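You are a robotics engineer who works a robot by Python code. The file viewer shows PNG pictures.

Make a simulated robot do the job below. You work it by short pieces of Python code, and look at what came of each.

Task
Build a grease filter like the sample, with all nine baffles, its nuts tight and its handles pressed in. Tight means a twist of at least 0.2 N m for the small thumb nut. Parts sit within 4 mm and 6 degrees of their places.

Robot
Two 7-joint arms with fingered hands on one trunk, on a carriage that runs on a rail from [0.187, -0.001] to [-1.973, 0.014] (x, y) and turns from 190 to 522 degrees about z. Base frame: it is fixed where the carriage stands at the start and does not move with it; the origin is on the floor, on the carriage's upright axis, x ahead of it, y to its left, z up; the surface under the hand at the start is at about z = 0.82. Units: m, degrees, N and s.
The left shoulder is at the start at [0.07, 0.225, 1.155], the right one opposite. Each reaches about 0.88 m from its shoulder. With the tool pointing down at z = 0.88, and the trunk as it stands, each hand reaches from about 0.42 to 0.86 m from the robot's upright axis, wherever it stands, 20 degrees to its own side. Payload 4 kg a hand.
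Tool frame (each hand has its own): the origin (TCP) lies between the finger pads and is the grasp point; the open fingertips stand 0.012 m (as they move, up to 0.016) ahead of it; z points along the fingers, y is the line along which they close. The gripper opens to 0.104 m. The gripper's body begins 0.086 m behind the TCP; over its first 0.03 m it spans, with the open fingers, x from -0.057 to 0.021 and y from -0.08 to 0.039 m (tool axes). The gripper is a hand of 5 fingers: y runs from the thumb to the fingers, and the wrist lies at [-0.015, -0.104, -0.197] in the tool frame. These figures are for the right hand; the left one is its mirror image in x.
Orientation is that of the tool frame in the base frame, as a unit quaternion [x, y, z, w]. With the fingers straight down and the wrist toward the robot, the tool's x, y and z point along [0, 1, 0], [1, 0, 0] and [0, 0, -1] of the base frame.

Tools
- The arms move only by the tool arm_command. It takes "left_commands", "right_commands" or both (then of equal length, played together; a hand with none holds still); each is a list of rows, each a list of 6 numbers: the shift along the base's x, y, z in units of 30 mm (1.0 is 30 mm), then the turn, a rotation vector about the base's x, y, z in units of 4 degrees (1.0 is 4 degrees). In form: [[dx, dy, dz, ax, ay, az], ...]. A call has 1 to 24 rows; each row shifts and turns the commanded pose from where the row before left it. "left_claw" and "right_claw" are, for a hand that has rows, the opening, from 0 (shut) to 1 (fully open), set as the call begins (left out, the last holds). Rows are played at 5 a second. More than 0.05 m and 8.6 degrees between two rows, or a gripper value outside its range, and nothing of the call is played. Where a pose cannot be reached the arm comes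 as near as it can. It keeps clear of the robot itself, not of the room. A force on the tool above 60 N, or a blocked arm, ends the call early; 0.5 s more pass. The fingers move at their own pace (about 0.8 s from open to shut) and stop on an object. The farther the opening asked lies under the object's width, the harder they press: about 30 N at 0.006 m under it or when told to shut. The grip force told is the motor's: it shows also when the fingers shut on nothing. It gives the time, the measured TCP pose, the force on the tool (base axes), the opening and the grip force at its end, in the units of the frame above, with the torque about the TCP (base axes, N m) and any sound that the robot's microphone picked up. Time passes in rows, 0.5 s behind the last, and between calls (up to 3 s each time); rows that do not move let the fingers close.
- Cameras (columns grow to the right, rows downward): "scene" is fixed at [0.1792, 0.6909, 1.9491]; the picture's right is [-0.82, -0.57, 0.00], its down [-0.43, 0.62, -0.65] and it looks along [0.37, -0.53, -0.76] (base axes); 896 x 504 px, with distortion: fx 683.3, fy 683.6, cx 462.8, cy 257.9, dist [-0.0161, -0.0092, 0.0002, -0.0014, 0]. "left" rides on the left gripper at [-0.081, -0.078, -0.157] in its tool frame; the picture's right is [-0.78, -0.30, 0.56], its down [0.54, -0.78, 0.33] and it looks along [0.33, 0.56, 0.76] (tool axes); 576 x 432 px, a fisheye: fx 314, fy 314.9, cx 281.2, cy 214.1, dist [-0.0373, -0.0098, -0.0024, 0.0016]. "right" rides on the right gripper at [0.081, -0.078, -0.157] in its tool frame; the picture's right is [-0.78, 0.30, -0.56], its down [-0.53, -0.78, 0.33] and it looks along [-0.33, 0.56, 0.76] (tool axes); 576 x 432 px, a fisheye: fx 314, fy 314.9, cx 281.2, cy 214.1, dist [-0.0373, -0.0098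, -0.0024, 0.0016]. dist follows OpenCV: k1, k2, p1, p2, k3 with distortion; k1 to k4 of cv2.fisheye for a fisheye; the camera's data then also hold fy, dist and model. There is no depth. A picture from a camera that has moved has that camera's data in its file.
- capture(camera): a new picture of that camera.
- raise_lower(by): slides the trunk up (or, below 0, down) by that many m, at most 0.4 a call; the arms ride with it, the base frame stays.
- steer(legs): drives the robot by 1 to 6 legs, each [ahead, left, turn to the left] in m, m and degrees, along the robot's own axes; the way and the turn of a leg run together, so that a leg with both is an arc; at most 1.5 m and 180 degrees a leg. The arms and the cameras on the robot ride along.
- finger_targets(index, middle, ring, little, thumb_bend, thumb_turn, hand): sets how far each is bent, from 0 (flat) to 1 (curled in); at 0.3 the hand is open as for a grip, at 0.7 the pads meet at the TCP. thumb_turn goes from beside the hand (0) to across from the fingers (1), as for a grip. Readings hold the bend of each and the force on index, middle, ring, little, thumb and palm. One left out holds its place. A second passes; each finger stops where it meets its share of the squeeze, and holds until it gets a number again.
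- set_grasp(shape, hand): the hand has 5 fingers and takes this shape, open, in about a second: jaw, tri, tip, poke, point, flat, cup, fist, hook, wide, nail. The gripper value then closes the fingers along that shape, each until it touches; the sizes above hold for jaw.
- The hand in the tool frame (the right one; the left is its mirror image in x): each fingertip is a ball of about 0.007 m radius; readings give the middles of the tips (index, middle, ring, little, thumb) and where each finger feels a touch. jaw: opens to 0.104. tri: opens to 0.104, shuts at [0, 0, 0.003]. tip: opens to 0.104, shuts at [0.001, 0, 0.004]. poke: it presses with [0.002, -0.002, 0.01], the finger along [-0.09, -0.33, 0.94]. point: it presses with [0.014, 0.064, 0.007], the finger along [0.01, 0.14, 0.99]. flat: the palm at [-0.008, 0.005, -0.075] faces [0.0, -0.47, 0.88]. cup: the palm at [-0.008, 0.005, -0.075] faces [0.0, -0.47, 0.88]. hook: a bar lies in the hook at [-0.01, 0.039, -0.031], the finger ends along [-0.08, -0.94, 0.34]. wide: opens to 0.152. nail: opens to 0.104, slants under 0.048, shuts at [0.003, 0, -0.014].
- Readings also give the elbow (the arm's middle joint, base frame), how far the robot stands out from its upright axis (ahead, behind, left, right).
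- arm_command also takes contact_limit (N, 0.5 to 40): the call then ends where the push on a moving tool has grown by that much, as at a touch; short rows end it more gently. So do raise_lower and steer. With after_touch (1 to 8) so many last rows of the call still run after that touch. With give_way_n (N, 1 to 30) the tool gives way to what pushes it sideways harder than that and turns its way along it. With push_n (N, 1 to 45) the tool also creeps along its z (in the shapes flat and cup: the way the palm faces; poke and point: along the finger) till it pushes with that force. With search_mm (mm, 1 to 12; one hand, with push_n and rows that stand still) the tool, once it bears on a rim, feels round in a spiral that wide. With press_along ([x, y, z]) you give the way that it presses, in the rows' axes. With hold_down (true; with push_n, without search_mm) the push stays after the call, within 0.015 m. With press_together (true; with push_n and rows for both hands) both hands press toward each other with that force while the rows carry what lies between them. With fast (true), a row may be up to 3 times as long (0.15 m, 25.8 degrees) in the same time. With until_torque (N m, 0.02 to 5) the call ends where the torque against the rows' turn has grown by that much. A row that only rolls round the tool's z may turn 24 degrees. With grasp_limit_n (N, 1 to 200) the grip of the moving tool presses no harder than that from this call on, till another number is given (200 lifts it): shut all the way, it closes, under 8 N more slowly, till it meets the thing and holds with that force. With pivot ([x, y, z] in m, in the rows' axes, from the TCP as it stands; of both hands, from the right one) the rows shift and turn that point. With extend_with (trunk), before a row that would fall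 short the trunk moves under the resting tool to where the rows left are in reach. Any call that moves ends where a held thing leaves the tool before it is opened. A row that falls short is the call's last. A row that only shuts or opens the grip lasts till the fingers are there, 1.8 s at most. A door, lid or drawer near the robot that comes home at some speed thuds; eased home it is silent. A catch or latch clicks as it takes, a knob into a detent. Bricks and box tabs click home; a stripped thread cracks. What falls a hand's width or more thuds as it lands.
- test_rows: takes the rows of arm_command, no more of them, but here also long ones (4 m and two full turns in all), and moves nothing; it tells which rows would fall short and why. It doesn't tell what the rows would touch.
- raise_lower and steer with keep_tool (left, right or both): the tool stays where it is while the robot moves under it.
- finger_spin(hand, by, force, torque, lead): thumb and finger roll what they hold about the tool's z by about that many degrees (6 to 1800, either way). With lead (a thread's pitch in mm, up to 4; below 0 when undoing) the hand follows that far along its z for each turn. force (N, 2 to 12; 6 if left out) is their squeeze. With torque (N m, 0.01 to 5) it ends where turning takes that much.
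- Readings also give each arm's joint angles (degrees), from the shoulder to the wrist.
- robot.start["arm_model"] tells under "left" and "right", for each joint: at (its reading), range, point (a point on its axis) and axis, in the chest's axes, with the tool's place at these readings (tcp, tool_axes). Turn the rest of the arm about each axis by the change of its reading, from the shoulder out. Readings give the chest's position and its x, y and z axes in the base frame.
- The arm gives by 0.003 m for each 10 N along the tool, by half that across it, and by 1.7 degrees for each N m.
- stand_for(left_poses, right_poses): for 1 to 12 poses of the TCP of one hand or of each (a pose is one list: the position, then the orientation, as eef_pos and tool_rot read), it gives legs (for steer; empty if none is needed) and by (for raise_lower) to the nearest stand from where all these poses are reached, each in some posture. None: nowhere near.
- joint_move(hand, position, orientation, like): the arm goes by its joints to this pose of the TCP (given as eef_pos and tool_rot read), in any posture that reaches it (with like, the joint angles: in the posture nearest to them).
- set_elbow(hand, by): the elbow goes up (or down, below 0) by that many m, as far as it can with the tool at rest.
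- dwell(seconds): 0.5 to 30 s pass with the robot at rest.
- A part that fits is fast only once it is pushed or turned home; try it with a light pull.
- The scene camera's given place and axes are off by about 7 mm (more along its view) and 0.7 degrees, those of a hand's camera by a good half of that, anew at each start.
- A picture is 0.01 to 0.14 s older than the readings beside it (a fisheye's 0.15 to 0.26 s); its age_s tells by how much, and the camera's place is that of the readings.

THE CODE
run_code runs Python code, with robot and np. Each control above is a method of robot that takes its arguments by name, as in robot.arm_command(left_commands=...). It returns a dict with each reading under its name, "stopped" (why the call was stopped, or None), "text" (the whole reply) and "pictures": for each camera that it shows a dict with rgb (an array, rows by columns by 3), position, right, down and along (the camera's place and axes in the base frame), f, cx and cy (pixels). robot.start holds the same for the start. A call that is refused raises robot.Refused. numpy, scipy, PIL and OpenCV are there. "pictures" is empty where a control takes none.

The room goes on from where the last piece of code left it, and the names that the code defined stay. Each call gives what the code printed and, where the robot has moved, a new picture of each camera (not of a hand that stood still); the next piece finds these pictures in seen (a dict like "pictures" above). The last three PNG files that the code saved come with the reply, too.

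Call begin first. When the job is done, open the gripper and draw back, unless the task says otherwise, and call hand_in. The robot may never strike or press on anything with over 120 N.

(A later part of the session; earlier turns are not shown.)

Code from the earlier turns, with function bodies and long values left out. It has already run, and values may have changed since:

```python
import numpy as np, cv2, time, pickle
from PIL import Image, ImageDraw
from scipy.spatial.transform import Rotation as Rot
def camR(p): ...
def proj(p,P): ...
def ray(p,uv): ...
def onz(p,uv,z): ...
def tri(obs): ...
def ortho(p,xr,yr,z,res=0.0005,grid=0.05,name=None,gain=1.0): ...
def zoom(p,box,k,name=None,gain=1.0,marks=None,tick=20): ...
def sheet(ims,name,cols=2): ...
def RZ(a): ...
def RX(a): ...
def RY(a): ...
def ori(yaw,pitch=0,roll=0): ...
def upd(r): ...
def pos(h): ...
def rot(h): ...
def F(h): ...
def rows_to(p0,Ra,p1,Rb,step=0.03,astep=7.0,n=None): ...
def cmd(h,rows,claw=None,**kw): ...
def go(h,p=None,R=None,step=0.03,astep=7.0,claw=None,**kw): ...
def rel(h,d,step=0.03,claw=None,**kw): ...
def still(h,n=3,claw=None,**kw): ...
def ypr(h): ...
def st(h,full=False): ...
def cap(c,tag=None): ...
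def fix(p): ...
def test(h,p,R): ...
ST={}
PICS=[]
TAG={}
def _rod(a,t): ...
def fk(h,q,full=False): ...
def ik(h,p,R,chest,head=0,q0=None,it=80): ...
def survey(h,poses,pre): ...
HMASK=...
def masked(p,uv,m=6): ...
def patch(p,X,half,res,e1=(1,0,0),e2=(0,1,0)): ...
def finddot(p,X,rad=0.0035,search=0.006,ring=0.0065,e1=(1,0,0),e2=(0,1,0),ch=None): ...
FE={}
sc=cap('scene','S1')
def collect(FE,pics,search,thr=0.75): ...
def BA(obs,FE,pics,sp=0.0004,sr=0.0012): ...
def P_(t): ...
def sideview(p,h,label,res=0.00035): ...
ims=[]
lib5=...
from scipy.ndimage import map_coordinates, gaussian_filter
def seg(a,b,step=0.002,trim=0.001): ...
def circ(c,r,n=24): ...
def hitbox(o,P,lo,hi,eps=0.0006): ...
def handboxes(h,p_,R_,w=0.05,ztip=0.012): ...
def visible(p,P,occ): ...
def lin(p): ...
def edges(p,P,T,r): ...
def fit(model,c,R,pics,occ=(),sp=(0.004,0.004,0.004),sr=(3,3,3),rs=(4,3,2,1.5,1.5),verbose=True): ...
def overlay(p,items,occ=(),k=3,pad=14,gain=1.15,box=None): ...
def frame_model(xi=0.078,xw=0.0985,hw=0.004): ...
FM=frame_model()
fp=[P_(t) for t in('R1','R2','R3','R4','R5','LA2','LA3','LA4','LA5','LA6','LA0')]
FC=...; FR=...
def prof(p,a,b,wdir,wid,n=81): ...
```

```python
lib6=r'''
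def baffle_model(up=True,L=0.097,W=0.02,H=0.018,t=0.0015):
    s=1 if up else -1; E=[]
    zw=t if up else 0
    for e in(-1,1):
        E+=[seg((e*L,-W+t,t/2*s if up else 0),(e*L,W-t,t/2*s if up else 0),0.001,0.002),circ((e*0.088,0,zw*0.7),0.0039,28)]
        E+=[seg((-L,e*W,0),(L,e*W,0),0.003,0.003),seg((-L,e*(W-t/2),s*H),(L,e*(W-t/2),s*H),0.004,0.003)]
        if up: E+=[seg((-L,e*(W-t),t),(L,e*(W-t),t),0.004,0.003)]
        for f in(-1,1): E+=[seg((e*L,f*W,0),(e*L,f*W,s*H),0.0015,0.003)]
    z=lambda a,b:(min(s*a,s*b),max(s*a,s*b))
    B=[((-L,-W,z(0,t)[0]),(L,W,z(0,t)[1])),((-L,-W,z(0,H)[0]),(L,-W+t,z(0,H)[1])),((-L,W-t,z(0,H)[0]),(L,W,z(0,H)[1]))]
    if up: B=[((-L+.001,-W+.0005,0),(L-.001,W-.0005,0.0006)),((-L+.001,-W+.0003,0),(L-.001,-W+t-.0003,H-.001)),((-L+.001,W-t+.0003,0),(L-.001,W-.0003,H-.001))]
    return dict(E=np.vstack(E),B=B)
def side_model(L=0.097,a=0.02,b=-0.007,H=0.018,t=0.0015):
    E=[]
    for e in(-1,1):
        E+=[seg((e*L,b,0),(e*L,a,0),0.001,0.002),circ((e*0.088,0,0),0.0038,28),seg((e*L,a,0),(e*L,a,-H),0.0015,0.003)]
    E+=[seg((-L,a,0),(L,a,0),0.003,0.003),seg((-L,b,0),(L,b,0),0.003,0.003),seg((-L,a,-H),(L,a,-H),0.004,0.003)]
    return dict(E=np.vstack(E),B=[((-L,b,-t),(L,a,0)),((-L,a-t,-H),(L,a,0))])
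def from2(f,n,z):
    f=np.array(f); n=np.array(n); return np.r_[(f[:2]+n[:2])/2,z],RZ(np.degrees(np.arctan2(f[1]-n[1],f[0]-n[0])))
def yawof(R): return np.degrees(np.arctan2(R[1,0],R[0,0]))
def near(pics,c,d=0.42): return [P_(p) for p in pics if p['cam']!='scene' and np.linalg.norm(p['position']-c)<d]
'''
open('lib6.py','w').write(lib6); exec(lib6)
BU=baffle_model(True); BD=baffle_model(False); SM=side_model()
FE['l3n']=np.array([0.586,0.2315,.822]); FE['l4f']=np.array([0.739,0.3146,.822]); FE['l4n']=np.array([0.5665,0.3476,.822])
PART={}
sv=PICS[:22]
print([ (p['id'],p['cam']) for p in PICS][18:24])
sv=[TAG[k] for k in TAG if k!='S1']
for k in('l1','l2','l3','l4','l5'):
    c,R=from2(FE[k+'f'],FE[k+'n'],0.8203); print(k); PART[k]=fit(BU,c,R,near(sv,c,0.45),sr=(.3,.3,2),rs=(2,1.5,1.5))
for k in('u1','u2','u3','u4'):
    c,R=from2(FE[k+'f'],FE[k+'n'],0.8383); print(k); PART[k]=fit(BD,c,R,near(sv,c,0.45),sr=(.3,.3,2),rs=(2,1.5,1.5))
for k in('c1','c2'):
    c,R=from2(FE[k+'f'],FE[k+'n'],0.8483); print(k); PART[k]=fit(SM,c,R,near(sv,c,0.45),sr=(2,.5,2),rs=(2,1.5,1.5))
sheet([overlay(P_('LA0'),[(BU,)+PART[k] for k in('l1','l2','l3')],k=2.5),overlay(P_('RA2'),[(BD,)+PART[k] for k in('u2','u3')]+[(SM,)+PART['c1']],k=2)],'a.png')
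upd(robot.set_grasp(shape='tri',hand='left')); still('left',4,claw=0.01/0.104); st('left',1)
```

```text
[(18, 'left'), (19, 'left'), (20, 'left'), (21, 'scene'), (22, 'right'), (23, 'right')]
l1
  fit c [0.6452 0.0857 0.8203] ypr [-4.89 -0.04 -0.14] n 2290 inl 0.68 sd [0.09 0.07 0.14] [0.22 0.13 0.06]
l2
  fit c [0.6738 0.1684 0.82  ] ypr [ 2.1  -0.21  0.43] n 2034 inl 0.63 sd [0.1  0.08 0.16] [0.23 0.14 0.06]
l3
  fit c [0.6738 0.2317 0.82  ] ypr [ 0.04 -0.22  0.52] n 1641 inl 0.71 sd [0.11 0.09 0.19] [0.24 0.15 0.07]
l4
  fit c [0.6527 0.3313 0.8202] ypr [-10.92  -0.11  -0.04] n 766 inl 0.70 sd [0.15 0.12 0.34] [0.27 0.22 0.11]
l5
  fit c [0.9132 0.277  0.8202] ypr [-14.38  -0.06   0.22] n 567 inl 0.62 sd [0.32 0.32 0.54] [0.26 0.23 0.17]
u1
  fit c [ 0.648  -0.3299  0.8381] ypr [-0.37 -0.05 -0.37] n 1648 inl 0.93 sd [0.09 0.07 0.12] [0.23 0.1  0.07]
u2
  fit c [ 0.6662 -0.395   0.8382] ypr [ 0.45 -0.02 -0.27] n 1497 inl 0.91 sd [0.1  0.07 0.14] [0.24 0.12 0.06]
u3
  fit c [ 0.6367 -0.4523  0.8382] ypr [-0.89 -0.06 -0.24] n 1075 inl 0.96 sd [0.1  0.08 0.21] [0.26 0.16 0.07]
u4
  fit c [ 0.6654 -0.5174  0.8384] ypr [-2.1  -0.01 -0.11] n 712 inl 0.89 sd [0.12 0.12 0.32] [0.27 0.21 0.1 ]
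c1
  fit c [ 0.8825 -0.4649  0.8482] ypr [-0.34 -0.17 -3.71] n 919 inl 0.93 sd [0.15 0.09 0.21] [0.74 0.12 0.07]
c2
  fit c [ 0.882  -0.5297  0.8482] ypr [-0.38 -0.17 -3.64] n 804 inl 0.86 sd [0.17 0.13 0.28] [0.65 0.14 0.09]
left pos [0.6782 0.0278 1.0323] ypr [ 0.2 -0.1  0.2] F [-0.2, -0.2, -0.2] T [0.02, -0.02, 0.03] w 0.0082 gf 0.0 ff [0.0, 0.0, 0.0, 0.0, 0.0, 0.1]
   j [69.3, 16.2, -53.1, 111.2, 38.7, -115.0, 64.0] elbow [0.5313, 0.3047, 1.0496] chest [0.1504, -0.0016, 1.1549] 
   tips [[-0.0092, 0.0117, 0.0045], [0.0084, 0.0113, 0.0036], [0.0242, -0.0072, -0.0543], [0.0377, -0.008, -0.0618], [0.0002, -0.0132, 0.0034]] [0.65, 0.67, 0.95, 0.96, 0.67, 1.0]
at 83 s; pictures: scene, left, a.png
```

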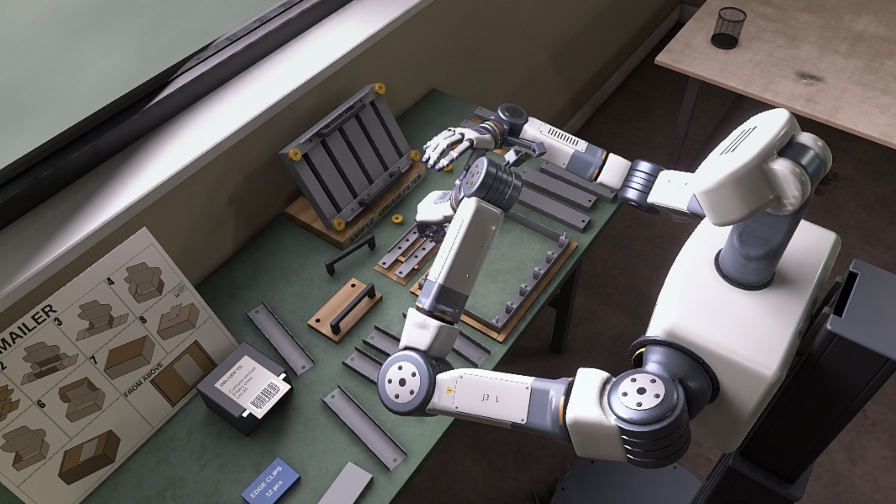

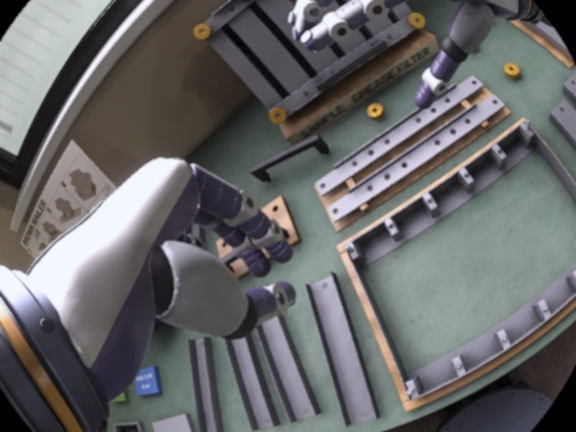

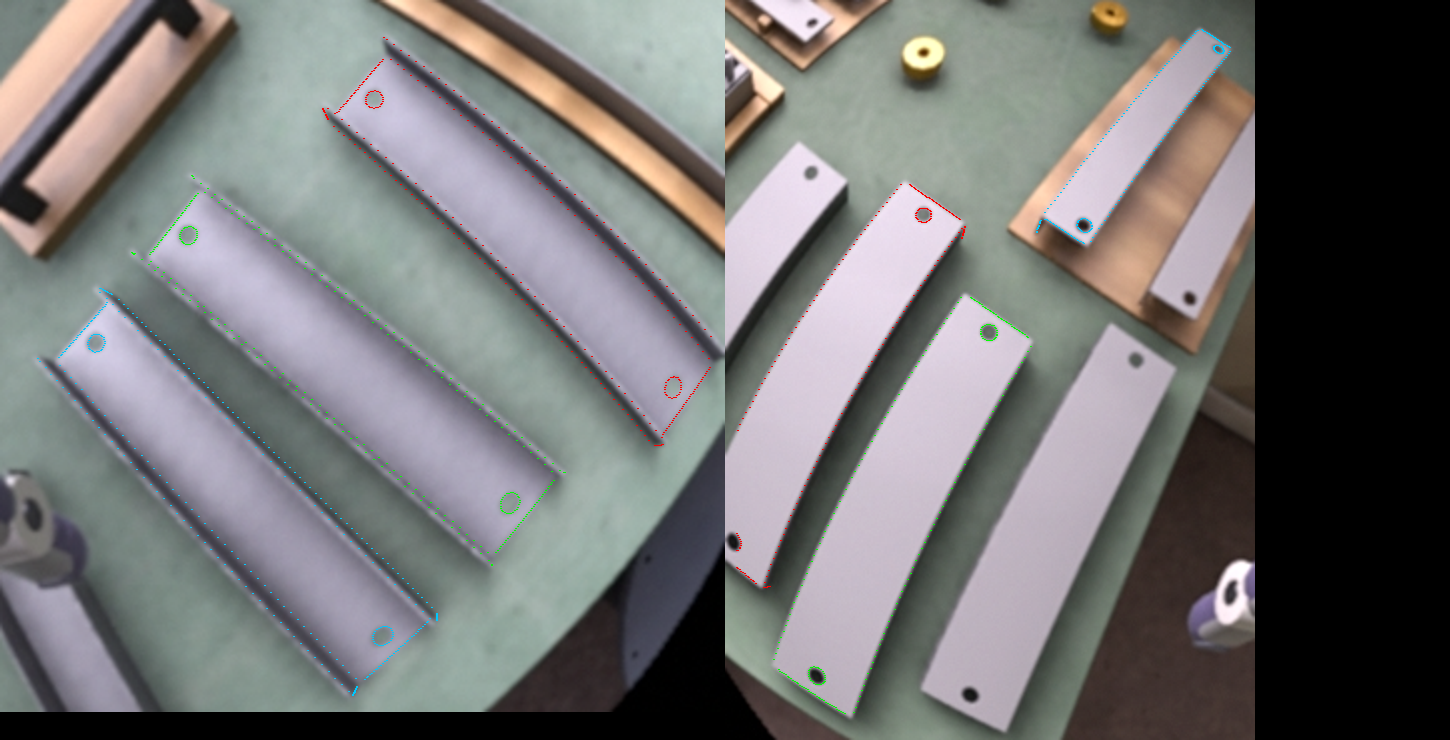

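```python
go('right',[0.77,-0.28,1.04],ori(75,40)); go('right',[0.72,-0.40,0.99],ori(55,0)); 
def flange_pose(k,side,z=0.836):
    c,R=PART[k]; y=yawof(R); p=c+RZ(y)@np.array([0,side*0.01925,0]); p[2]=z
    return p,ori(y-90)
p,R=flange_pose('l1',+1); print(p)
go('left',[p[0],p[1],1.0],R,claw=0.022/0.104); go('left',[p[0],p[1],0.87],R,step=0.02); still('left',2); st('left',1)
pl=cap('left'); pr=cap('right')
c,R_=fit(BU,*PART['l1'],[pl],occ=[handboxes('left',pos('left'),rot('left'),0.022)],sp=(.002,.002,.001),sr=(.2,.2,1),rs=(2,1.5))
overlay(pl,[(BU,c,R_)],k=3).save('a.png')
```

```text
[0.64686879 0.10492327 0.836     ]
left pos [0.6459 0.1034 0.8699] ypr [-95.2  -0.2  -0.2] F [-0.2, 0.6, 1.2] T [-0.01, -0.04, 0.03] w 0.0205 gf 0.1 ff [0.1, 0.0, 0.0, 0.0, 0.1, 0.1]
   j [50.9, 37.6, -50.7, 98.7, 88.5, -80.5, -47.2] elbow [0.4465, 0.4159, 0.9904] chest [0.1501, -0.0011, 1.1554] 
   tips [[-0.0083, 0.0181, 0.0038], [0.0092, 0.0184, 0.0038], [0.0242, -0.0072, -0.0543], [0.0377, -0.008, -0.0618], [0.0003, -0.0189, 0.0028]] [0.61, 0.61, 0.95, 0.96, 0.62, 1.0]
  fit c [0.6445 0.0856 0.8202] ypr [-4.83 -0.06 -0.2 ] n 186 inl 0.46 sd [0.23 0.53 0.86] [0.2  0.2  0.33]
at 92 s; pictures: scene, right, left, a.png
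```

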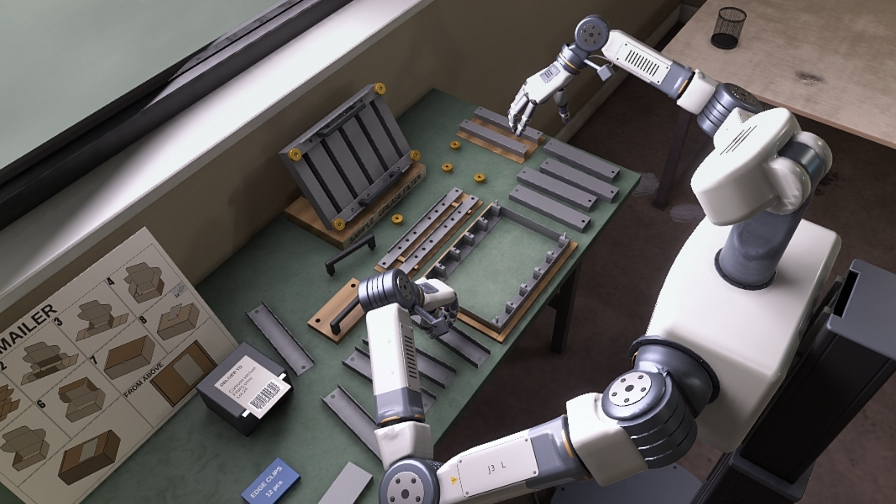

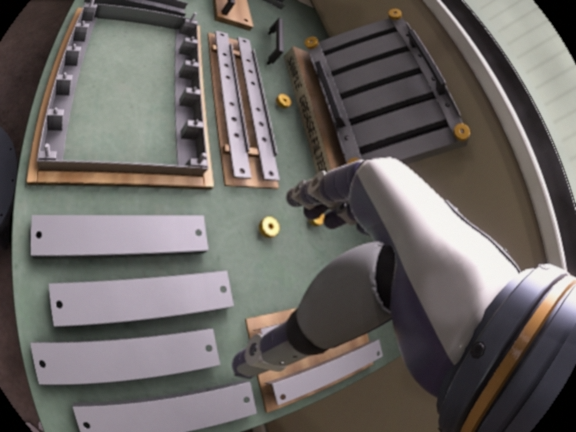

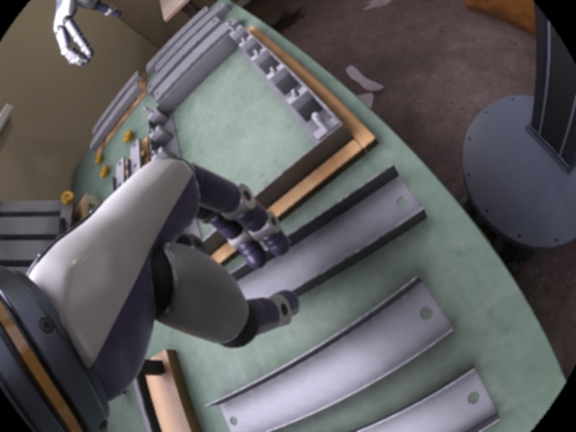

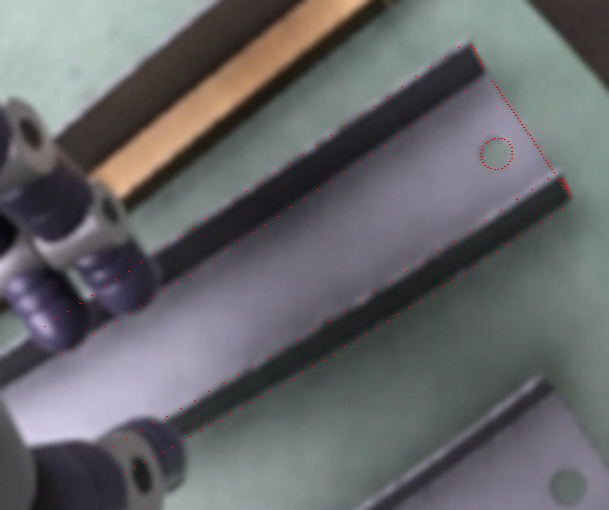

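```python
for H in(0.014,0.015,0.016,0.017):
    for t in(0.001,0.002):
        M=baffle_model(True,H=H,t=t); print(H,t,end='')
        c,R_=PART['l1']; fit(M,c+[0,0,0.002-t],R_,near(sv,c,0.36)+[pl],occ=[handboxes('left',pos('left'),rot('left'),0.022)][:0],sp=(.002,.002,.002),sr=(.2,.2,1),rs=(1.5,1.5))
for H in(0.014,0.016,0.018):
    M=baffle_model(False,H=H); print(H,end=''); c,R_=PART['u1']; fit(M,c,R_,[P_('LA4'),P_('R1'),P_('RA2'),sc],sr=(.2,.2,1),rs=(1.5,1.5))
```

```text
0.014 0.001  fit c [0.6451 0.0856 0.8211] ypr [-4.88 -0.06 -0.18] n 1684 inl 0.74 sd [0.1  0.06 0.17] [0.18 0.12 0.06]
0.014 0.002  fit c [0.645  0.0855 0.8213] ypr [-4.87 -0.02 -0.18] n 1650 inl 0.68 sd [0.1  0.06 0.17] [0.18 0.13 0.06]
0.015 0.001  fit c [0.6452 0.0856 0.8209] ypr [-4.86 -0.05 -0.2 ] n 1693 inl 0.79 sd [0.1  0.06 0.16] [0.17 0.12 0.05]
0.015 0.002  fit c [0.645  0.0855 0.8211] ypr [-4.86 -0.04 -0.19] n 1663 inl 0.71 sd [0.1  0.06 0.16] [0.17 0.12 0.06]
0.016 0.001  fit c [0.6452 0.0856 0.8206] ypr [-4.83 -0.07 -0.19] n 1695 inl 0.80 sd [0.1  0.06 0.15] [0.17 0.12 0.06]
0.016 0.002  fit c [0.6451 0.0855 0.8209] ypr [-4.84 -0.01 -0.2 ] n 1660 inl 0.70 sd [0.1  0.06 0.16] [0.18 0.12 0.06]
0.017 0.001  fit c [0.6452 0.0856 0.8203] ypr [-4.83 -0.12 -0.19] n 1709 inl 0.74 sd [0.1  0.06 0.15] [0.17 0.12 0.06]
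0.017 0.002  fit c [0.6451 0.0855 0.8206] ypr [-4.83 -0.02 -0.2 ] n 1673 inl 0.68 sd [0.1  0.07 0.16] [0.18 0.12 0.06]
0.014  fit c [ 0.648  -0.3297  0.8382] ypr [-0.38 -0.01 -0.42] n 756 inl 0.97 sd [0.15 0.21 0.27] [0.19 0.16 0.17]
0.016  fit c [ 0.648  -0.3297  0.8382] ypr [-0.38 -0.01 -0.42] n 763 inl 0.96 sd [0.15 0.21 0.27] [0.19 0.16 0.17]
0.018  fit c [ 0.648  -0.3297  0.8382] ypr [-0.39 -0.01 -0.42] n 770 inl 0.96 sd [0.15 0.21 0.27] [0.19 0.16 0.17]
at 92 s; pictures: none, as the robot has not moved
```

```python
BU=baffle_model(True,H=0.016,t=0.0011); BD=baffle_model(False,H=0.016,t=0.0011); SM=side_model(H=0.016,t=0.0011)
go('left',[p[0],p[1],0.845],R,step=0.01)
rel('left',[0,0,-0.016],step=0.002,contact_limit=3); st('left',1)
rel('left',[0,0,0.002]); st('left')
still('left',5,claw=0,grasp_limit_n=20); st('left',1)
rel('left',[0,0,0.015],step=0.005); still('left',4); st('left')
```

```text
STOP: stopped in row 6 (left hand): the force on the tool changed by as much as was asked; the commanded pose now lies on the row's line, as far along as the tool got
left pos [0.6461 0.1053 0.8363] ypr [-94.8   0.2   0. ] F [0.4, -0.3, -0.2] T [-0.02, -0.01, -0.01] w 0.0203 gf 0.1 ff [0.1, 0.0, 0.0, 0.0, 0.0, 0.0]
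   j [47.8, 37.4, -51.4, 96.9, 86.8, -77.5, -50.1] elbow [0.4344, 0.4183, 0.9793] chest [0.1499, -0.0011, 1.1554] 
   tips [[-0.0083, 0.0181, 0.0038], [0.0073, 0.0181, 0.0038], [0.0242, -0.0072, -0.0543], [0.0377, -0.008, -0.0618], [0.0003, -0.0189, 0.0028]] [0.61, 0.61, 0.95, 0.96, 0.62, 1.0]
left pos [0.6482 0.1032 0.8392] ypr [-94.8   0.2   0. ] F [-0.4, -0.1, 0.0] T [-0.02, 0.0, -0.03] w 0.0207 gf 0.1 ff [0.0, 0.1, 0.1, 0.0, 0.0, 0.0]
left pos [0.6482 0.1033 0.8391] ypr [-94.8   0.2  -0.1] F [0.8, 0.7, -0.1] T [-0.03, 0.02, -0.01] w 0.0001 gf 20.1 ff [9.1, 8.2, 0.0, 0.0, 17.4, 0.0]
   j [48.0, 37.4, -51.3, 97.0, 86.9, -77.7, -49.9] elbow [0.4344, 0.4163, 0.9751] chest [0.1502, -0.0011, 1.1554] 
   tips [[-0.0077, 0.0033, 0.004], [0.0071, 0.0037, 0.0027], [0.0258, -0.0061, -0.0637], [0.0362, -0.0066, -0.0685], [-0.0005, -0.007, 0.0019]] [0.7, 0.71, 1.0, 1.0, 0.7, 1.0]
left pos [0.6471 0.1035 0.8533] ypr [-94.8   0.2   0. ] F [0.2, -0.3, -2.3] T [0.03, -0.04, -0.01] w 0.0001 gf 19.8 ff [9.0, 8.6, 0.0, 0.1, 17.4, 0.0]
at 100 s; pictures: scene, left
```

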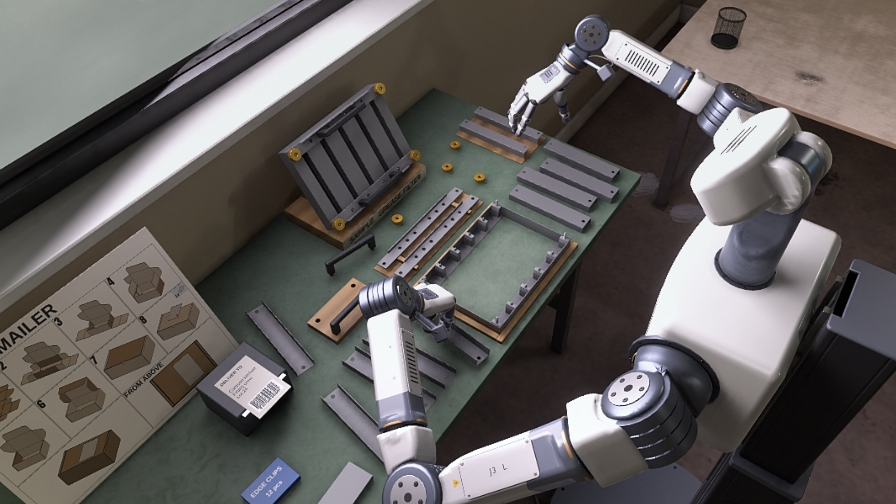

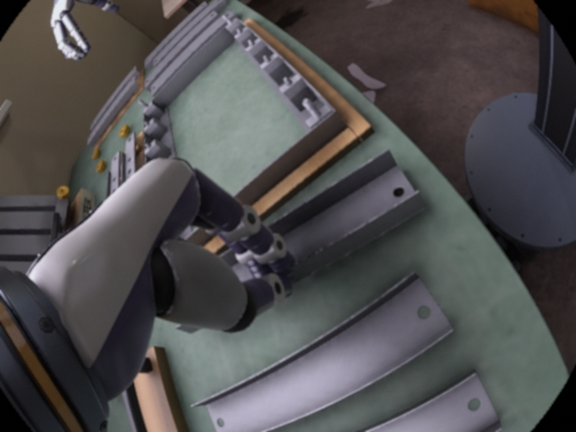

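```python
r=upd(robot.dwell(seconds=1.5)); st('left')
pl=cap('left'); ps=cap('scene')
c0,R0_=PART['l1']; hb=handboxes('left',pos('left'),rot('left'),0.0)
for roll in(0,15,30):
    Rg=R0_@RX(roll); g=pos('left')+[0,0,-0.004]; cg=g-Rg@np.array([0,0.0195,0.014])
    c,R_=fit(BU,cg,Rg,[pl],occ=[hb],sp=(.003,.003,.003),sr=(10,3,3),rs=(8,6,4,3,2,1.5))
sheet([overlay(pl,[(BU,c,R_)],k=3,box=(160,130,450,350),gain=1.5),zoom(ps,(390,270,510,380),6,gain=1.4)],'a.png')
```

```text
left pos [0.6471 0.1035 0.8533] ypr [-94.8   0.2   0. ] F [-0.5, 0.3, -1.3] T [-0.02, 0.02, -0.02] w 0.0001 gf 20.0 ff [8.6, 9.0, 0.0, 0.1, 17.5, 0.0]
  fit c [0.6437 0.0829 0.8366] ypr [-5.52 -0.73 -8.01] n 171 inl 0.38 sd [0.39 1.46 2.16] [1.26 1.72 0.97]
  fit c [0.6441 0.0896 0.8329] ypr [-5.94 -0.46 11.87] n 172 inl 0.58 sd [0.29 1.25 1.88] [0.74 1.26 0.68]
  fit c [0.6438 0.0958 0.8255] ypr [-5.67 -0.34 30.95] n 149 inl 0.37 sd [0.5  1.49 2.34] [0.72 1.3  0.75]
at 102 s; pictures: scene, a.png
```

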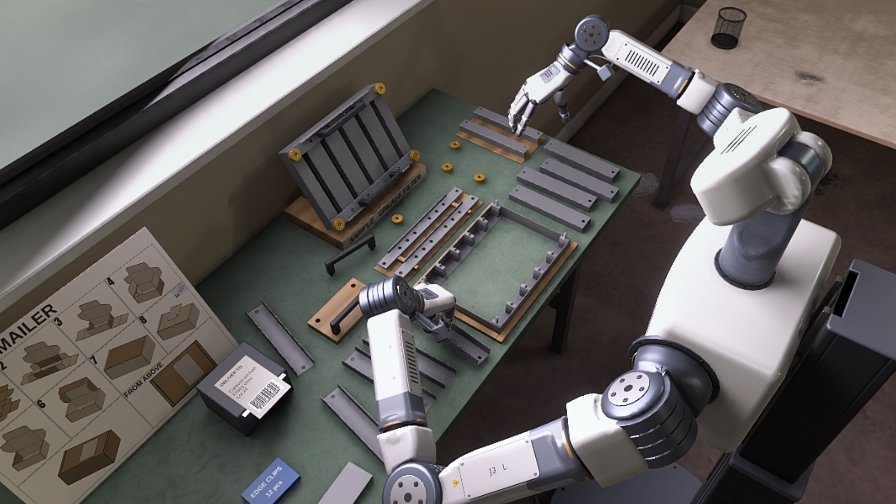

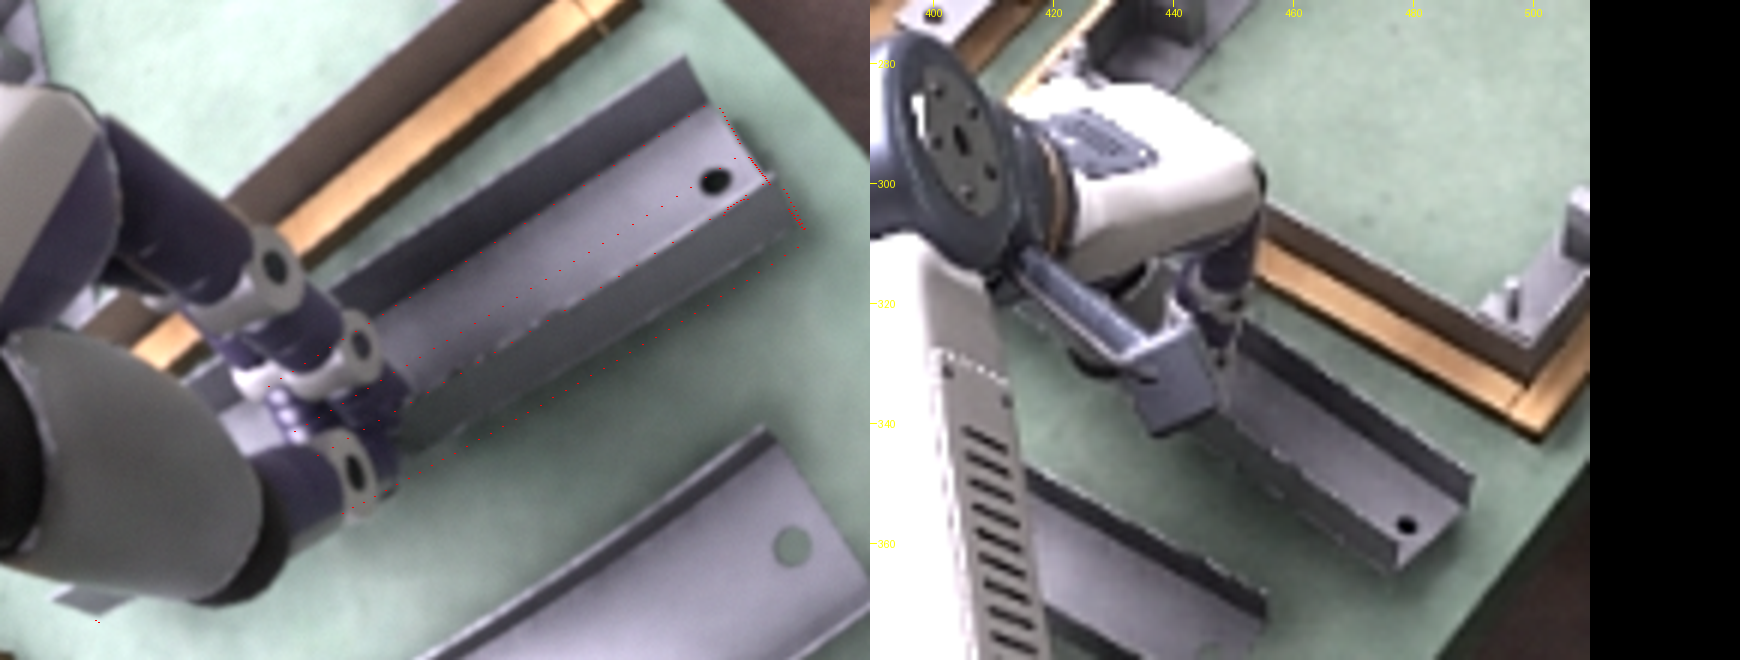

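```python
rel('left',[0,0,-0.013],step=0.002); st('left')
still('left',4,claw=0.018/0.104); st('left')
pl=cap('left'); hb=handboxes('left',pos('left'),rot('left'),0.02)
PART['l1']=fit(BU,PART['l1'][0]+[0,0,0.0005],PART['l1'][1],[pl],occ=[hb],sp=(.004,.004,.0005),sr=(.2,.2,3),rs=(6,4,3,2,1.5))
for i in range(5):
    rel('left',[0,0,-0.0012]); r=upd(robot.dwell(seconds=0.6)); print(pos('left'),F('left'),ST['left_finger forces'])
    if F('left')[2]>1.5 or max(ST['left_finger forces'])>0.8: break
print(r['text'])
```

```text
left pos [0.6481 0.1054 0.8412] ypr [-94.8   0.3  -0.1] F [0.3, 0.0, -0.4] T [-0.05, 0.04, -0.04] w 0.0001 gf 20.3 ff [8.5, 9.8, 0.0, 0.0, 18.6, 0.1]
left pos [0.6481 0.1055 0.8414] ypr [-94.8   0.2   0. ] F [0.6, 0.5, -0.4] T [0.01, 0.01, -0.01] w 0.0198 gf 0.0 ff [0.0, 0.1, 0.0, 0.1, 0.1, 0.0]
  fit c [0.6445 0.0869 0.8208] ypr [-2.5  -0.06 -0.12] n 170 inl 0.58 sd [0.2  0.51 0.46] [0.19 0.19 0.36]
[0.6472 0.105  0.8408] [-0.6 -1.1  0.5] [0.0, 0.0, 0.1, 0.0, 0.0, 0.0]
[0.6476 0.1048 0.8394] [ 0.4 -0.6 -0.1] [0.1, 0.1, 0.0, 0.1, 0.0, 0.0]
[0.6475 0.1057 0.8372] [-1.1  0.4  0.6] [0.0, 1.1, 0.1, 0.1, 0.0, 0.0]
time: 108.5
left_eef_pos: [0.6475, 0.1057, 0.8372]
left_tool_rot: [0.999, -0.042, 0.0, 0.003]
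left_wrist_force: [-1.1, 0.4, 0.6]
left_mean force: [0.25, 0.28, 1.07]
left_wrist_torque: [-0.04, -0.01, -0.04]
left_gripper_width: 0.0197
left_finger_force: 0.1
left_shape: tri
left_bend: [0.63, 0.64, 0.95, 0.96, 0.63, 1.0]
left_finger forces: [0.0, 1.1, 0.1, 0.1, 0.0, 0.0]
left_fingertips: [[-0.0091, 0.0152, 0.004], [0.0093, 0.0156, 0.0033], [0.0249, -0.0071, -0.0552], [0.0369, -0.0081, -0.0612], [-0.0008, -0.0162, 0.003]]
left_touch: [-, [0.0091, 0.0358, -0.0006], -, -, -]
left_joint angles: [47.7, 37.4, -51.1, 96.9, 86.8, -77.6, -50.2]
left_elbow: [0.4364, 0.4198, 0.9765]
right_eef_pos: [0.7214, -0.4005, 0.9878]
right_tool_rot: [0.301, 0.954, 0.0, 0.002]
right_wrist_force: [0.0, -0.4, 0.4]
right_mean force: [-0.29, 0.35, -0.07]
right_wrist_torque: [-0.02, 0.01, 0.02]
right_gripper_width: 0.1038
right_finger_force: 0.0
right_shape: jaw
right_bend: [0.3, 0.3, 0.3, 0.3, 0.3, 0.97]
right_finger forces: [0.0, 0.1, 0.0, 0.0, 0.0, 0.1]
right_fingertips: [[0.0057, 0.0582, 0.002], [-0.0107, 0.0591, 0.0036], [-0.0287, 0.0595, 0.0001], [-0.0431, 0.0568, -0.019], [0.0002, -0.059, 0.0018]]
right_joint angles: [61.9, 64.0, -43.8, 81.0, 99.9, -80.9, -43.5]
right_elbow: [0.3679, -0.5252, 1.0933]
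trunk travel left (down, up): [-0.651, 0.289]
robot x, y, heading: [0.1489, -0.0023, 0.2]
stands out: [0.651, 2.343, 0.5, 0.595]
chest position: [0.15, -0.0011, 1.1554]
chest axes: [[1.0, 0.0, 0.0001], [0.0, 1.0, -0.0001], [-0.0001, 0.0001, 1.0]]
at 109 s; pictures: scene, left
```

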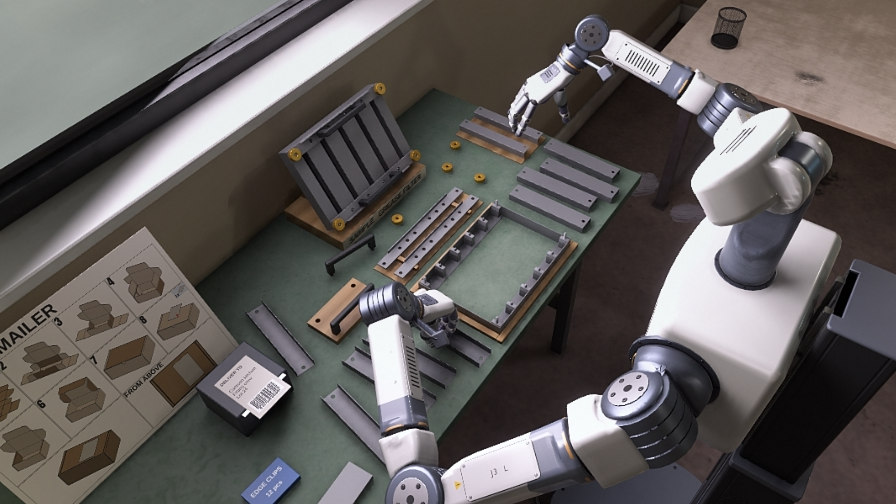

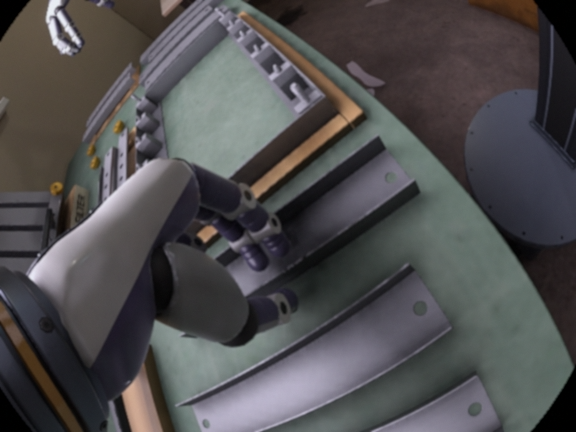

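```python
p,R=flange_pose('l1',+1); 
go('left',[p[0],p[1],0.839],R,step=0.003,claw=0.010/0.104); still('left',2)
rel('left',[0,0,0.8345-pos('left')[2]],step=0.001,contact_limit=4); r=upd(robot.dwell(seconds=0.6)); st('left'); print(ST['left_touch'],ST['left_mean force'])
still('left',5,claw=0,grasp_limit_n=25); st('left',1); print(ST['left_touch'])
rel('left',[0,0,0.02],step=0.005); still('left',3); st('left'); print(ST['left_touch'])
pl=cap('left'); hb=handboxes('left',pos('left'),rot('left'),0.0)
c0,R0_=PART['l1']
for roll in(0,7,14):
    Rg=R0_@RX(roll); g=pos('left')+[0,0,-0.004]; cg=g-Rg@np.array([0,0.0195,0.010])
    c,R_=fit(BU,cg,Rg,[pl],occ=[hb],sp=(.003,.002,.002),sr=(10,2,3),rs=(6,4,3,2,1.5))
```

```text
left pos [0.6459 0.1058 0.8325] ypr [-92.4  -0.7  -0. ] F [-0.4, 0.8, -0.2] T [0.01, 0.0, -0.03] w 0.0104 gf 0.1 ff [0.1, 0.0, 0.0, 0.1, 0.0, 0.0]
[None, [0.0091, 0.0358, -0.0006], None, None, None] [-0.28, 0.29, 0.3]
left pos [0.6462 0.1059 0.8325] ypr [-92.4  -0.6  -0. ] F [-0.2, 0.9, -0.4] T [-0.02, 0.0, -0.05] w 0.0 gf 24.8 ff [12.4, 11.5, 0.1, 0.0, 23.5, 0.0]
   j [47.1, 37.9, -51.4, 98.2, 84.9, -76.6, -47.2] elbow [0.4326, 0.4203, 0.9771] chest [0.1502, -0.0011, 1.1554] 
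   tips [[-0.0071, 0.0045, 0.0031], [0.0071, 0.0043, 0.0025], [0.0246, -0.0064, -0.0628], [0.0359, -0.0074, -0.0684], [-0.0008, -0.0055, 0.0021]] [0.71, 0.71, 1.0, 1.0, 0.71, 1.0]
[[-0.0068, 0.0007, 0.0029], [0.006, 0.0003, 0.0035], None, None, [-0.0014, -0.0009, 0.0015]]
left pos [0.6474 0.1056 0.8532] ypr [-92.4  -0.7  -0. ] F [0.4, -0.8, -1.3] T [0.0, 0.02, -0.01] w 0.0 gf 25.2 ff [11.2, 12.1, 0.0, 0.1, 23.0, 0.0]
[[-0.0098, 0.0021, 0.002], [0.0093, 0.0024, 0.0035], None, None, [-0.0004, 0.0, 0.0033]]
  fit c [0.6449 0.087  0.8398] ypr [-2.31  1.59 -5.45] n 171 inl 0.29 sd [0.25 1.23 1.33] [6.95 1.21 0.78]
  fit c [0.6448 0.0899 0.8369] ypr [-2.68  1.29 19.4 ] n 173 inl 0.54 sd [0.23 0.97 1.38] [0.56 0.85 0.6 ]
  fit c [0.6447 0.0896 0.8363] ypr [-2.66  1.34 19.34] n 173 inl 0.54 sd [0.23 0.98 1.4 ] [0.56 0.88 0.56]
at 116 s; pictures: scene, left
```

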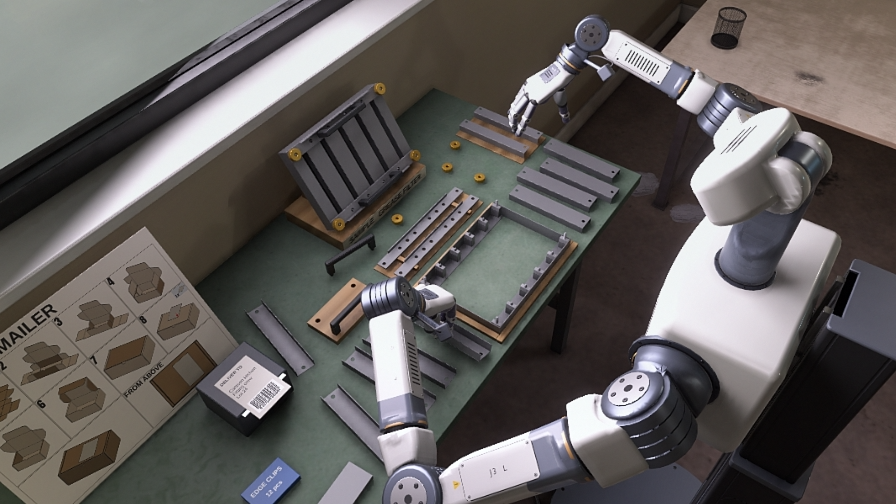

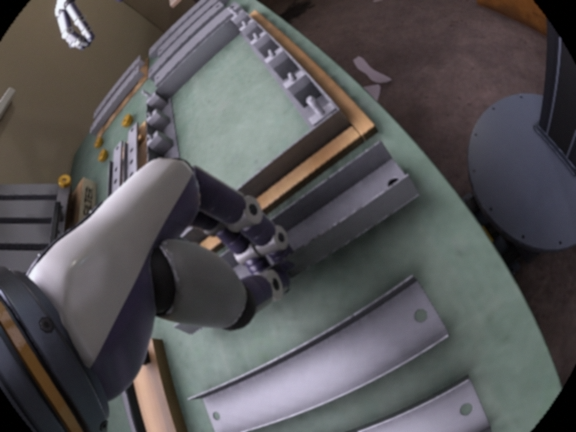

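```python
lib7=r'''
def upd(r):
    if 'left_eef_pos' in r:
        for k in('left_touch','right_touch','left_mean force','right_mean force'): ST.pop(k,None)
    for k,v in r.items():
        if k!='pictures': ST[k]=v
    return r
def fpos(x,y,z): return FC+RZ(FYAW)@np.array([x,y,z])
def reg(p,occ=(),models=None,verbose=False):
    """correct a picture's camera by fitting the static frame in it"""
    M=models or FM
    P=M['E'][:,:3]@FR.T+FC
    if visible(p,P,list(occ)+[(FC,FR,M['B'])]).sum()<25: return p
    c,R=fit(M,FC,FR,[p],occ=occ,sp=(.0008,)*3,sr=(.1,)*3,rs=(2,1.5,1.5),verbose=False)
    D=FR@R.T; q=dict(p); q['position']=D@(p['position']-c)+FC
    for k in('right','down','along'): q[k]=D@p[k]
    if verbose: print('  reg',p['cam'],np.round((c-FC)*1e3,1))
    return q
def hold(h,c,R): HELD[h]=(rot(h).T@(c-pos(h)),rot(h).T@R)
def heldpose(h): return pos(h)+rot(h)@HELD[h][0],rot(h)@HELD[h][1]
def carry(h,c,R,cur=None,step=0.025,astep=6,**kw):
    c0,Ra=cur or heldpose(h); D=R@Ra.T
    return go(h,c+D@(pos(h)-c0),D@rot(h),step=step,astep=astep,**kw)
def placed_occ(): return [(c,R,M['B']) for M,c,R in PLACED.values()]
def hocc(h): return handboxes(h,pos(h),rot(h),ST[h+'_gripper_width'])
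def measure(h,M,cams=('left','right'),rs=(4,3,2,1.5,1.5),sp=(.002,)*3,sr=(4,2,2),init=None,doreg=True):
    still(h,2); c,R=init or heldpose(h); occ=[hocc('left'),hocc('right')]+placed_occ()
    ps=[cap(k) for k in cams]
    big=[(tuple(np.array(lo)-.003),tuple(np.array(hi)+.003)) for lo,hi in M['B']]
    if doreg: ps=[reg(p,occ+[(c,R,big)],verbose=True) for p in ps]
    c,R=fit(M,c,R,ps,occ=occ+[(FC,FR,FM['B'])],sp=sp,sr=sr,rs=rs); hold(h,c,R)
    print('  in frame',np.round(RZ(FYAW).T@(c-FC)*1e3,1),'ypr',np.round(Rot.from_matrix(RZ(FYAW).T@R).as_euler('ZYX',degrees=True),2))
    LAST[:]=[ps,M,c,R,occ]; return c,R
def show(name='a.png',k=2.5,gain=1.3):
    ps,M,c,R,occ=LAST; sheet([overlay(p,[(M,c,R)],occ=occ,k=k,gain=gain) for p in ps],name,len(ps))
'''
open('lib7.py','w').write(lib7); exec(lib7)
HELD={}; PLACED={}; LAST=[]; FYAW=yawof(FR); FR=RZ(FYAW)
hold('left',c,R_)
rel('left',[0,0,0.05],step=0.015)
carry('left',fpos(0,-0.108,0.035),FR,step=0.02)
c,R_=measure('left',BU,rs=(6,4,3,2,1.5),sr=(8,2,2)); st('left',1); show()
```

```text
reg left [-0.7 -0.8  0.5]
  reg right [-0.1 -0.3 -0.9]
  fit c [ 0.6542 -0.2223  0.8863] ypr [-0.82 -0.88  0.72] n 491 inl 0.21 sd [0.2  0.41 0.34] [0.82 0.27 0.27]
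  in frame [ 1.000e-01 -1.072e+02  3.600e+01] ypr [-0.42 -0.88  0.72]
left pos [ 0.6559 -0.2022  0.896 ] ypr [-90.   18.8   1.2] F [-0.3, -0.1, -1.8] T [0.03, -0.01, 0.01] w 0.0 gf 24.8 ff [16.1, 8.3, 0.1, 0.0, 24.6, 0.1]
   j [53.0, 1.8, -56.7, 80.5, 73.6, -59.4, -33.9] elbow [0.4977, 0.2184, 0.9581] chest [0.1502, -0.0012, 1.1558] 
   tips [[-0.0104, 0.0069, 0.0044], [0.0108, 0.0013, 0.0015], [0.0251, -0.0044, -0.065], [0.0368, -0.005, -0.071], [-0.0049, -0.0044, 0.0016]] [0.7, 0.72, 1.0, 1.0, 0.72, 1.0]
at 122 s; pictures: scene, left, a.png
```

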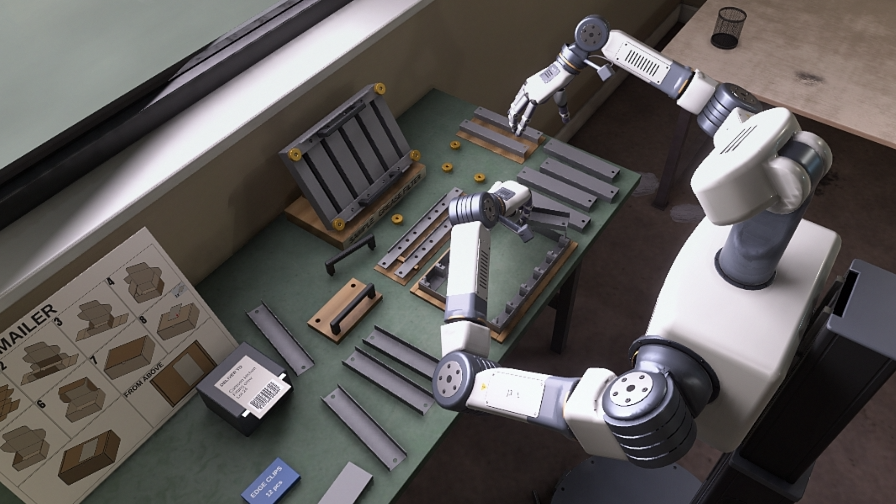

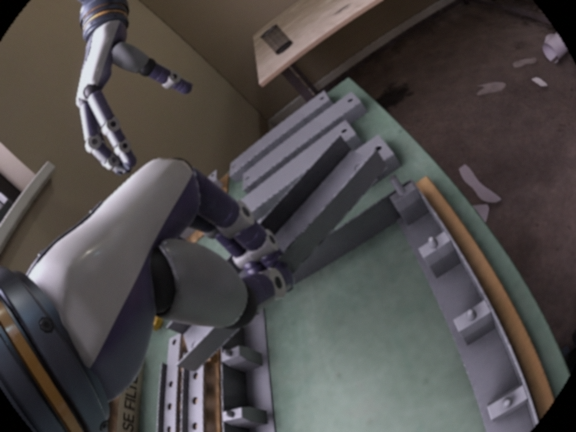

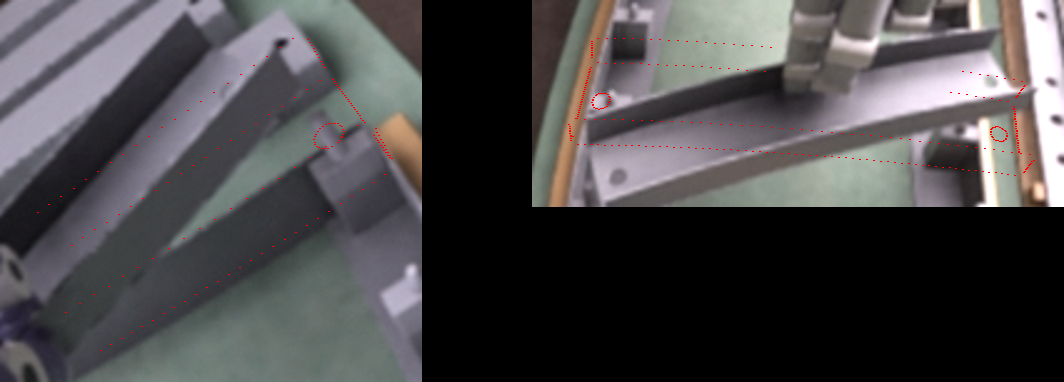

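```python
c,R_=measure('left',BU,init=(fpos(0,-0.108,0.035),RZ(14)@FR),rs=(10,8,6,4,3,2,1.5),sp=(.004,)*3,sr=(8,5,5)); st('left',1)
c,R_=measure('left',BU,rs=(4,3,2,1.5),sr=(8,3,3)); st('left',1); show()
```

```text
reg left [-0.7 -0.8  0.6]
  reg right [-0.  -0.3 -0.7]
  fit c [ 0.6548 -0.2245  0.8856] ypr [12.9   3.83 -5.49] n 474 inl 0.59 sd [0.17 0.21 0.22] [0.42 0.19 0.15]
  in frame [   0.7 -109.4   35.4] ypr [13.3   3.83 -5.49]
left pos [ 0.6559 -0.2022  0.896 ] ypr [-90.   18.9   1.4] F [-0.1, 0.0, -1.6] T [0.04, -0.02, 0.0] w 0.0 gf 25.3 ff [16.7, 9.8, 0.0, 0.0, 26.4, 0.0]
   j [53.0, 1.8, -56.7, 80.5, 73.6, -59.4, -33.9] elbow [0.4977, 0.2184, 0.9581] chest [0.1502, -0.0012, 1.1558] 
   tips [[-0.0107, 0.006, 0.0039], [0.0089, 0.0028, 0.0017], [0.0251, -0.0044, -0.065], [0.0368, -0.005, -0.071], [-0.0049, -0.0044, 0.0016]] [0.7, 0.71, 1.0, 1.0, 0.72, 1.0]
  reg left [-0.7 -0.8  0.5]
  reg right [-0.1 -0.3 -0.8]
  fit c [ 0.6542 -0.2245  0.8857] ypr [11.43  3.69 -6.  ] n 478 inl 0.60 sd [0.16 0.21 0.21] [0.43 0.18 0.15]
  in frame [ 1.000e-01 -1.095e+02  3.540e+01] ypr [11.84  3.69 -6.  ]
left pos [ 0.6559 -0.2022  0.896 ] ypr [-90.   18.9   1.4] F [-0.4, 0.8, -2.0] T [0.05, -0.01, 0.02] w 0.0 gf 25.5 ff [16.2, 9.7, 0.0, 0.0, 26.2, 0.0]
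   j [53.0, 1.8, -56.7, 80.5, 73.6, -59.4, -33.9] elbow [0.4977, 0.2184, 0.9581] chest [0.1502, -0.0012, 1.1558] 
   tips [[-0.0104, 0.0063, 0.0027], [0.0085, 0.0033, 0.0036], [0.0251, -0.0044, -0.065], [0.0368, -0.005, -0.071], [-0.0049, -0.0044, 0.0016]] [0.7, 0.71, 1.0, 1.0, 0.72, 1.0]
at 123 s; pictures: scene, a.png
```

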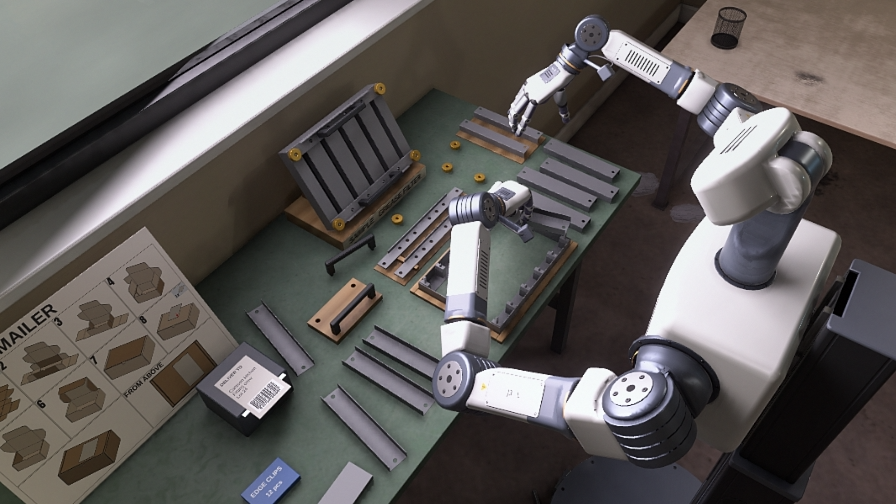

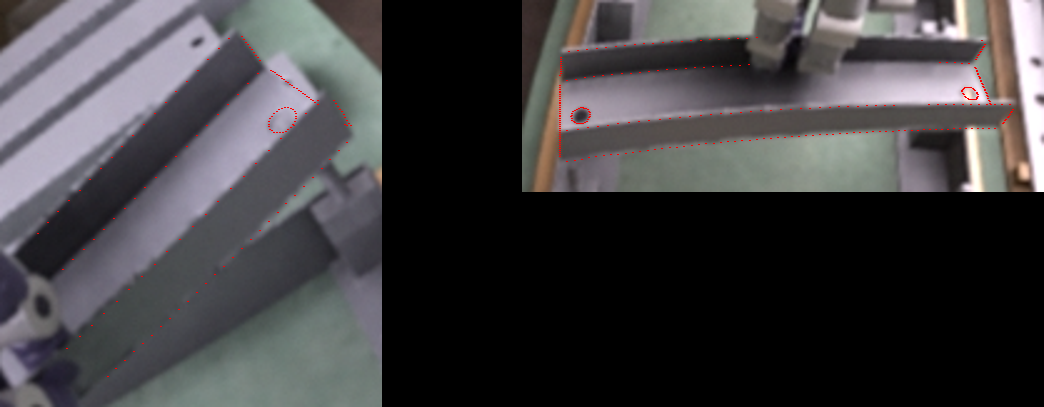

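```python
rel('left',[0,0,0.015],step=0.008)
carry('left',np.array([0.655,0.09,0.90]),RZ(0),step=0.02,astep=3)
carry('left',np.array([0.655,0.09,0.845]),RZ(0),step=0.012)
c,R_=measure('left',BU,cams=('left','scene'),rs=(10,8,6,4,3,2,1.5),sp=(.003,)*3,sr=(8,5,8),doreg=False); st('left',1); show()
```

```text
fit c [0.6588 0.0809 0.8535] ypr [-6.33 -6.42  0.24] n 327 inl 0.37 sd [0.28 1.26 1.41] [0.76 1.01 0.88]
  in frame [  2.5 196.    3.2] ypr [-5.93 -6.42  0.24]
left pos [0.6595 0.1109 0.8582] ypr [-102.6   12.2    4. ] F [-0.3, -0.6, -1.4] T [0.01, -0.02, 0.01] w 0.0 gf 25.4 ff [9.2, 11.5, 0.1, 0.0, 20.5, 0.0]
   j [44.0, 36.7, -42.3, 91.4, 97.6, -79.9, -67.1] elbow [0.4253, 0.4187, 0.9633] chest [0.1502, -0.0011, 1.1551] 
   tips [[-0.0076, 0.0072, 0.0041], [0.0101, 0.0039, 0.0042], [0.0251, -0.0044, -0.065], [0.0368, -0.005, -0.071], [0.0007, -0.0045, 0.0025]] [0.7, 0.71, 1.0, 1.0, 0.72, 1.0]
at 130 s; pictures: scene, left, a.png
```

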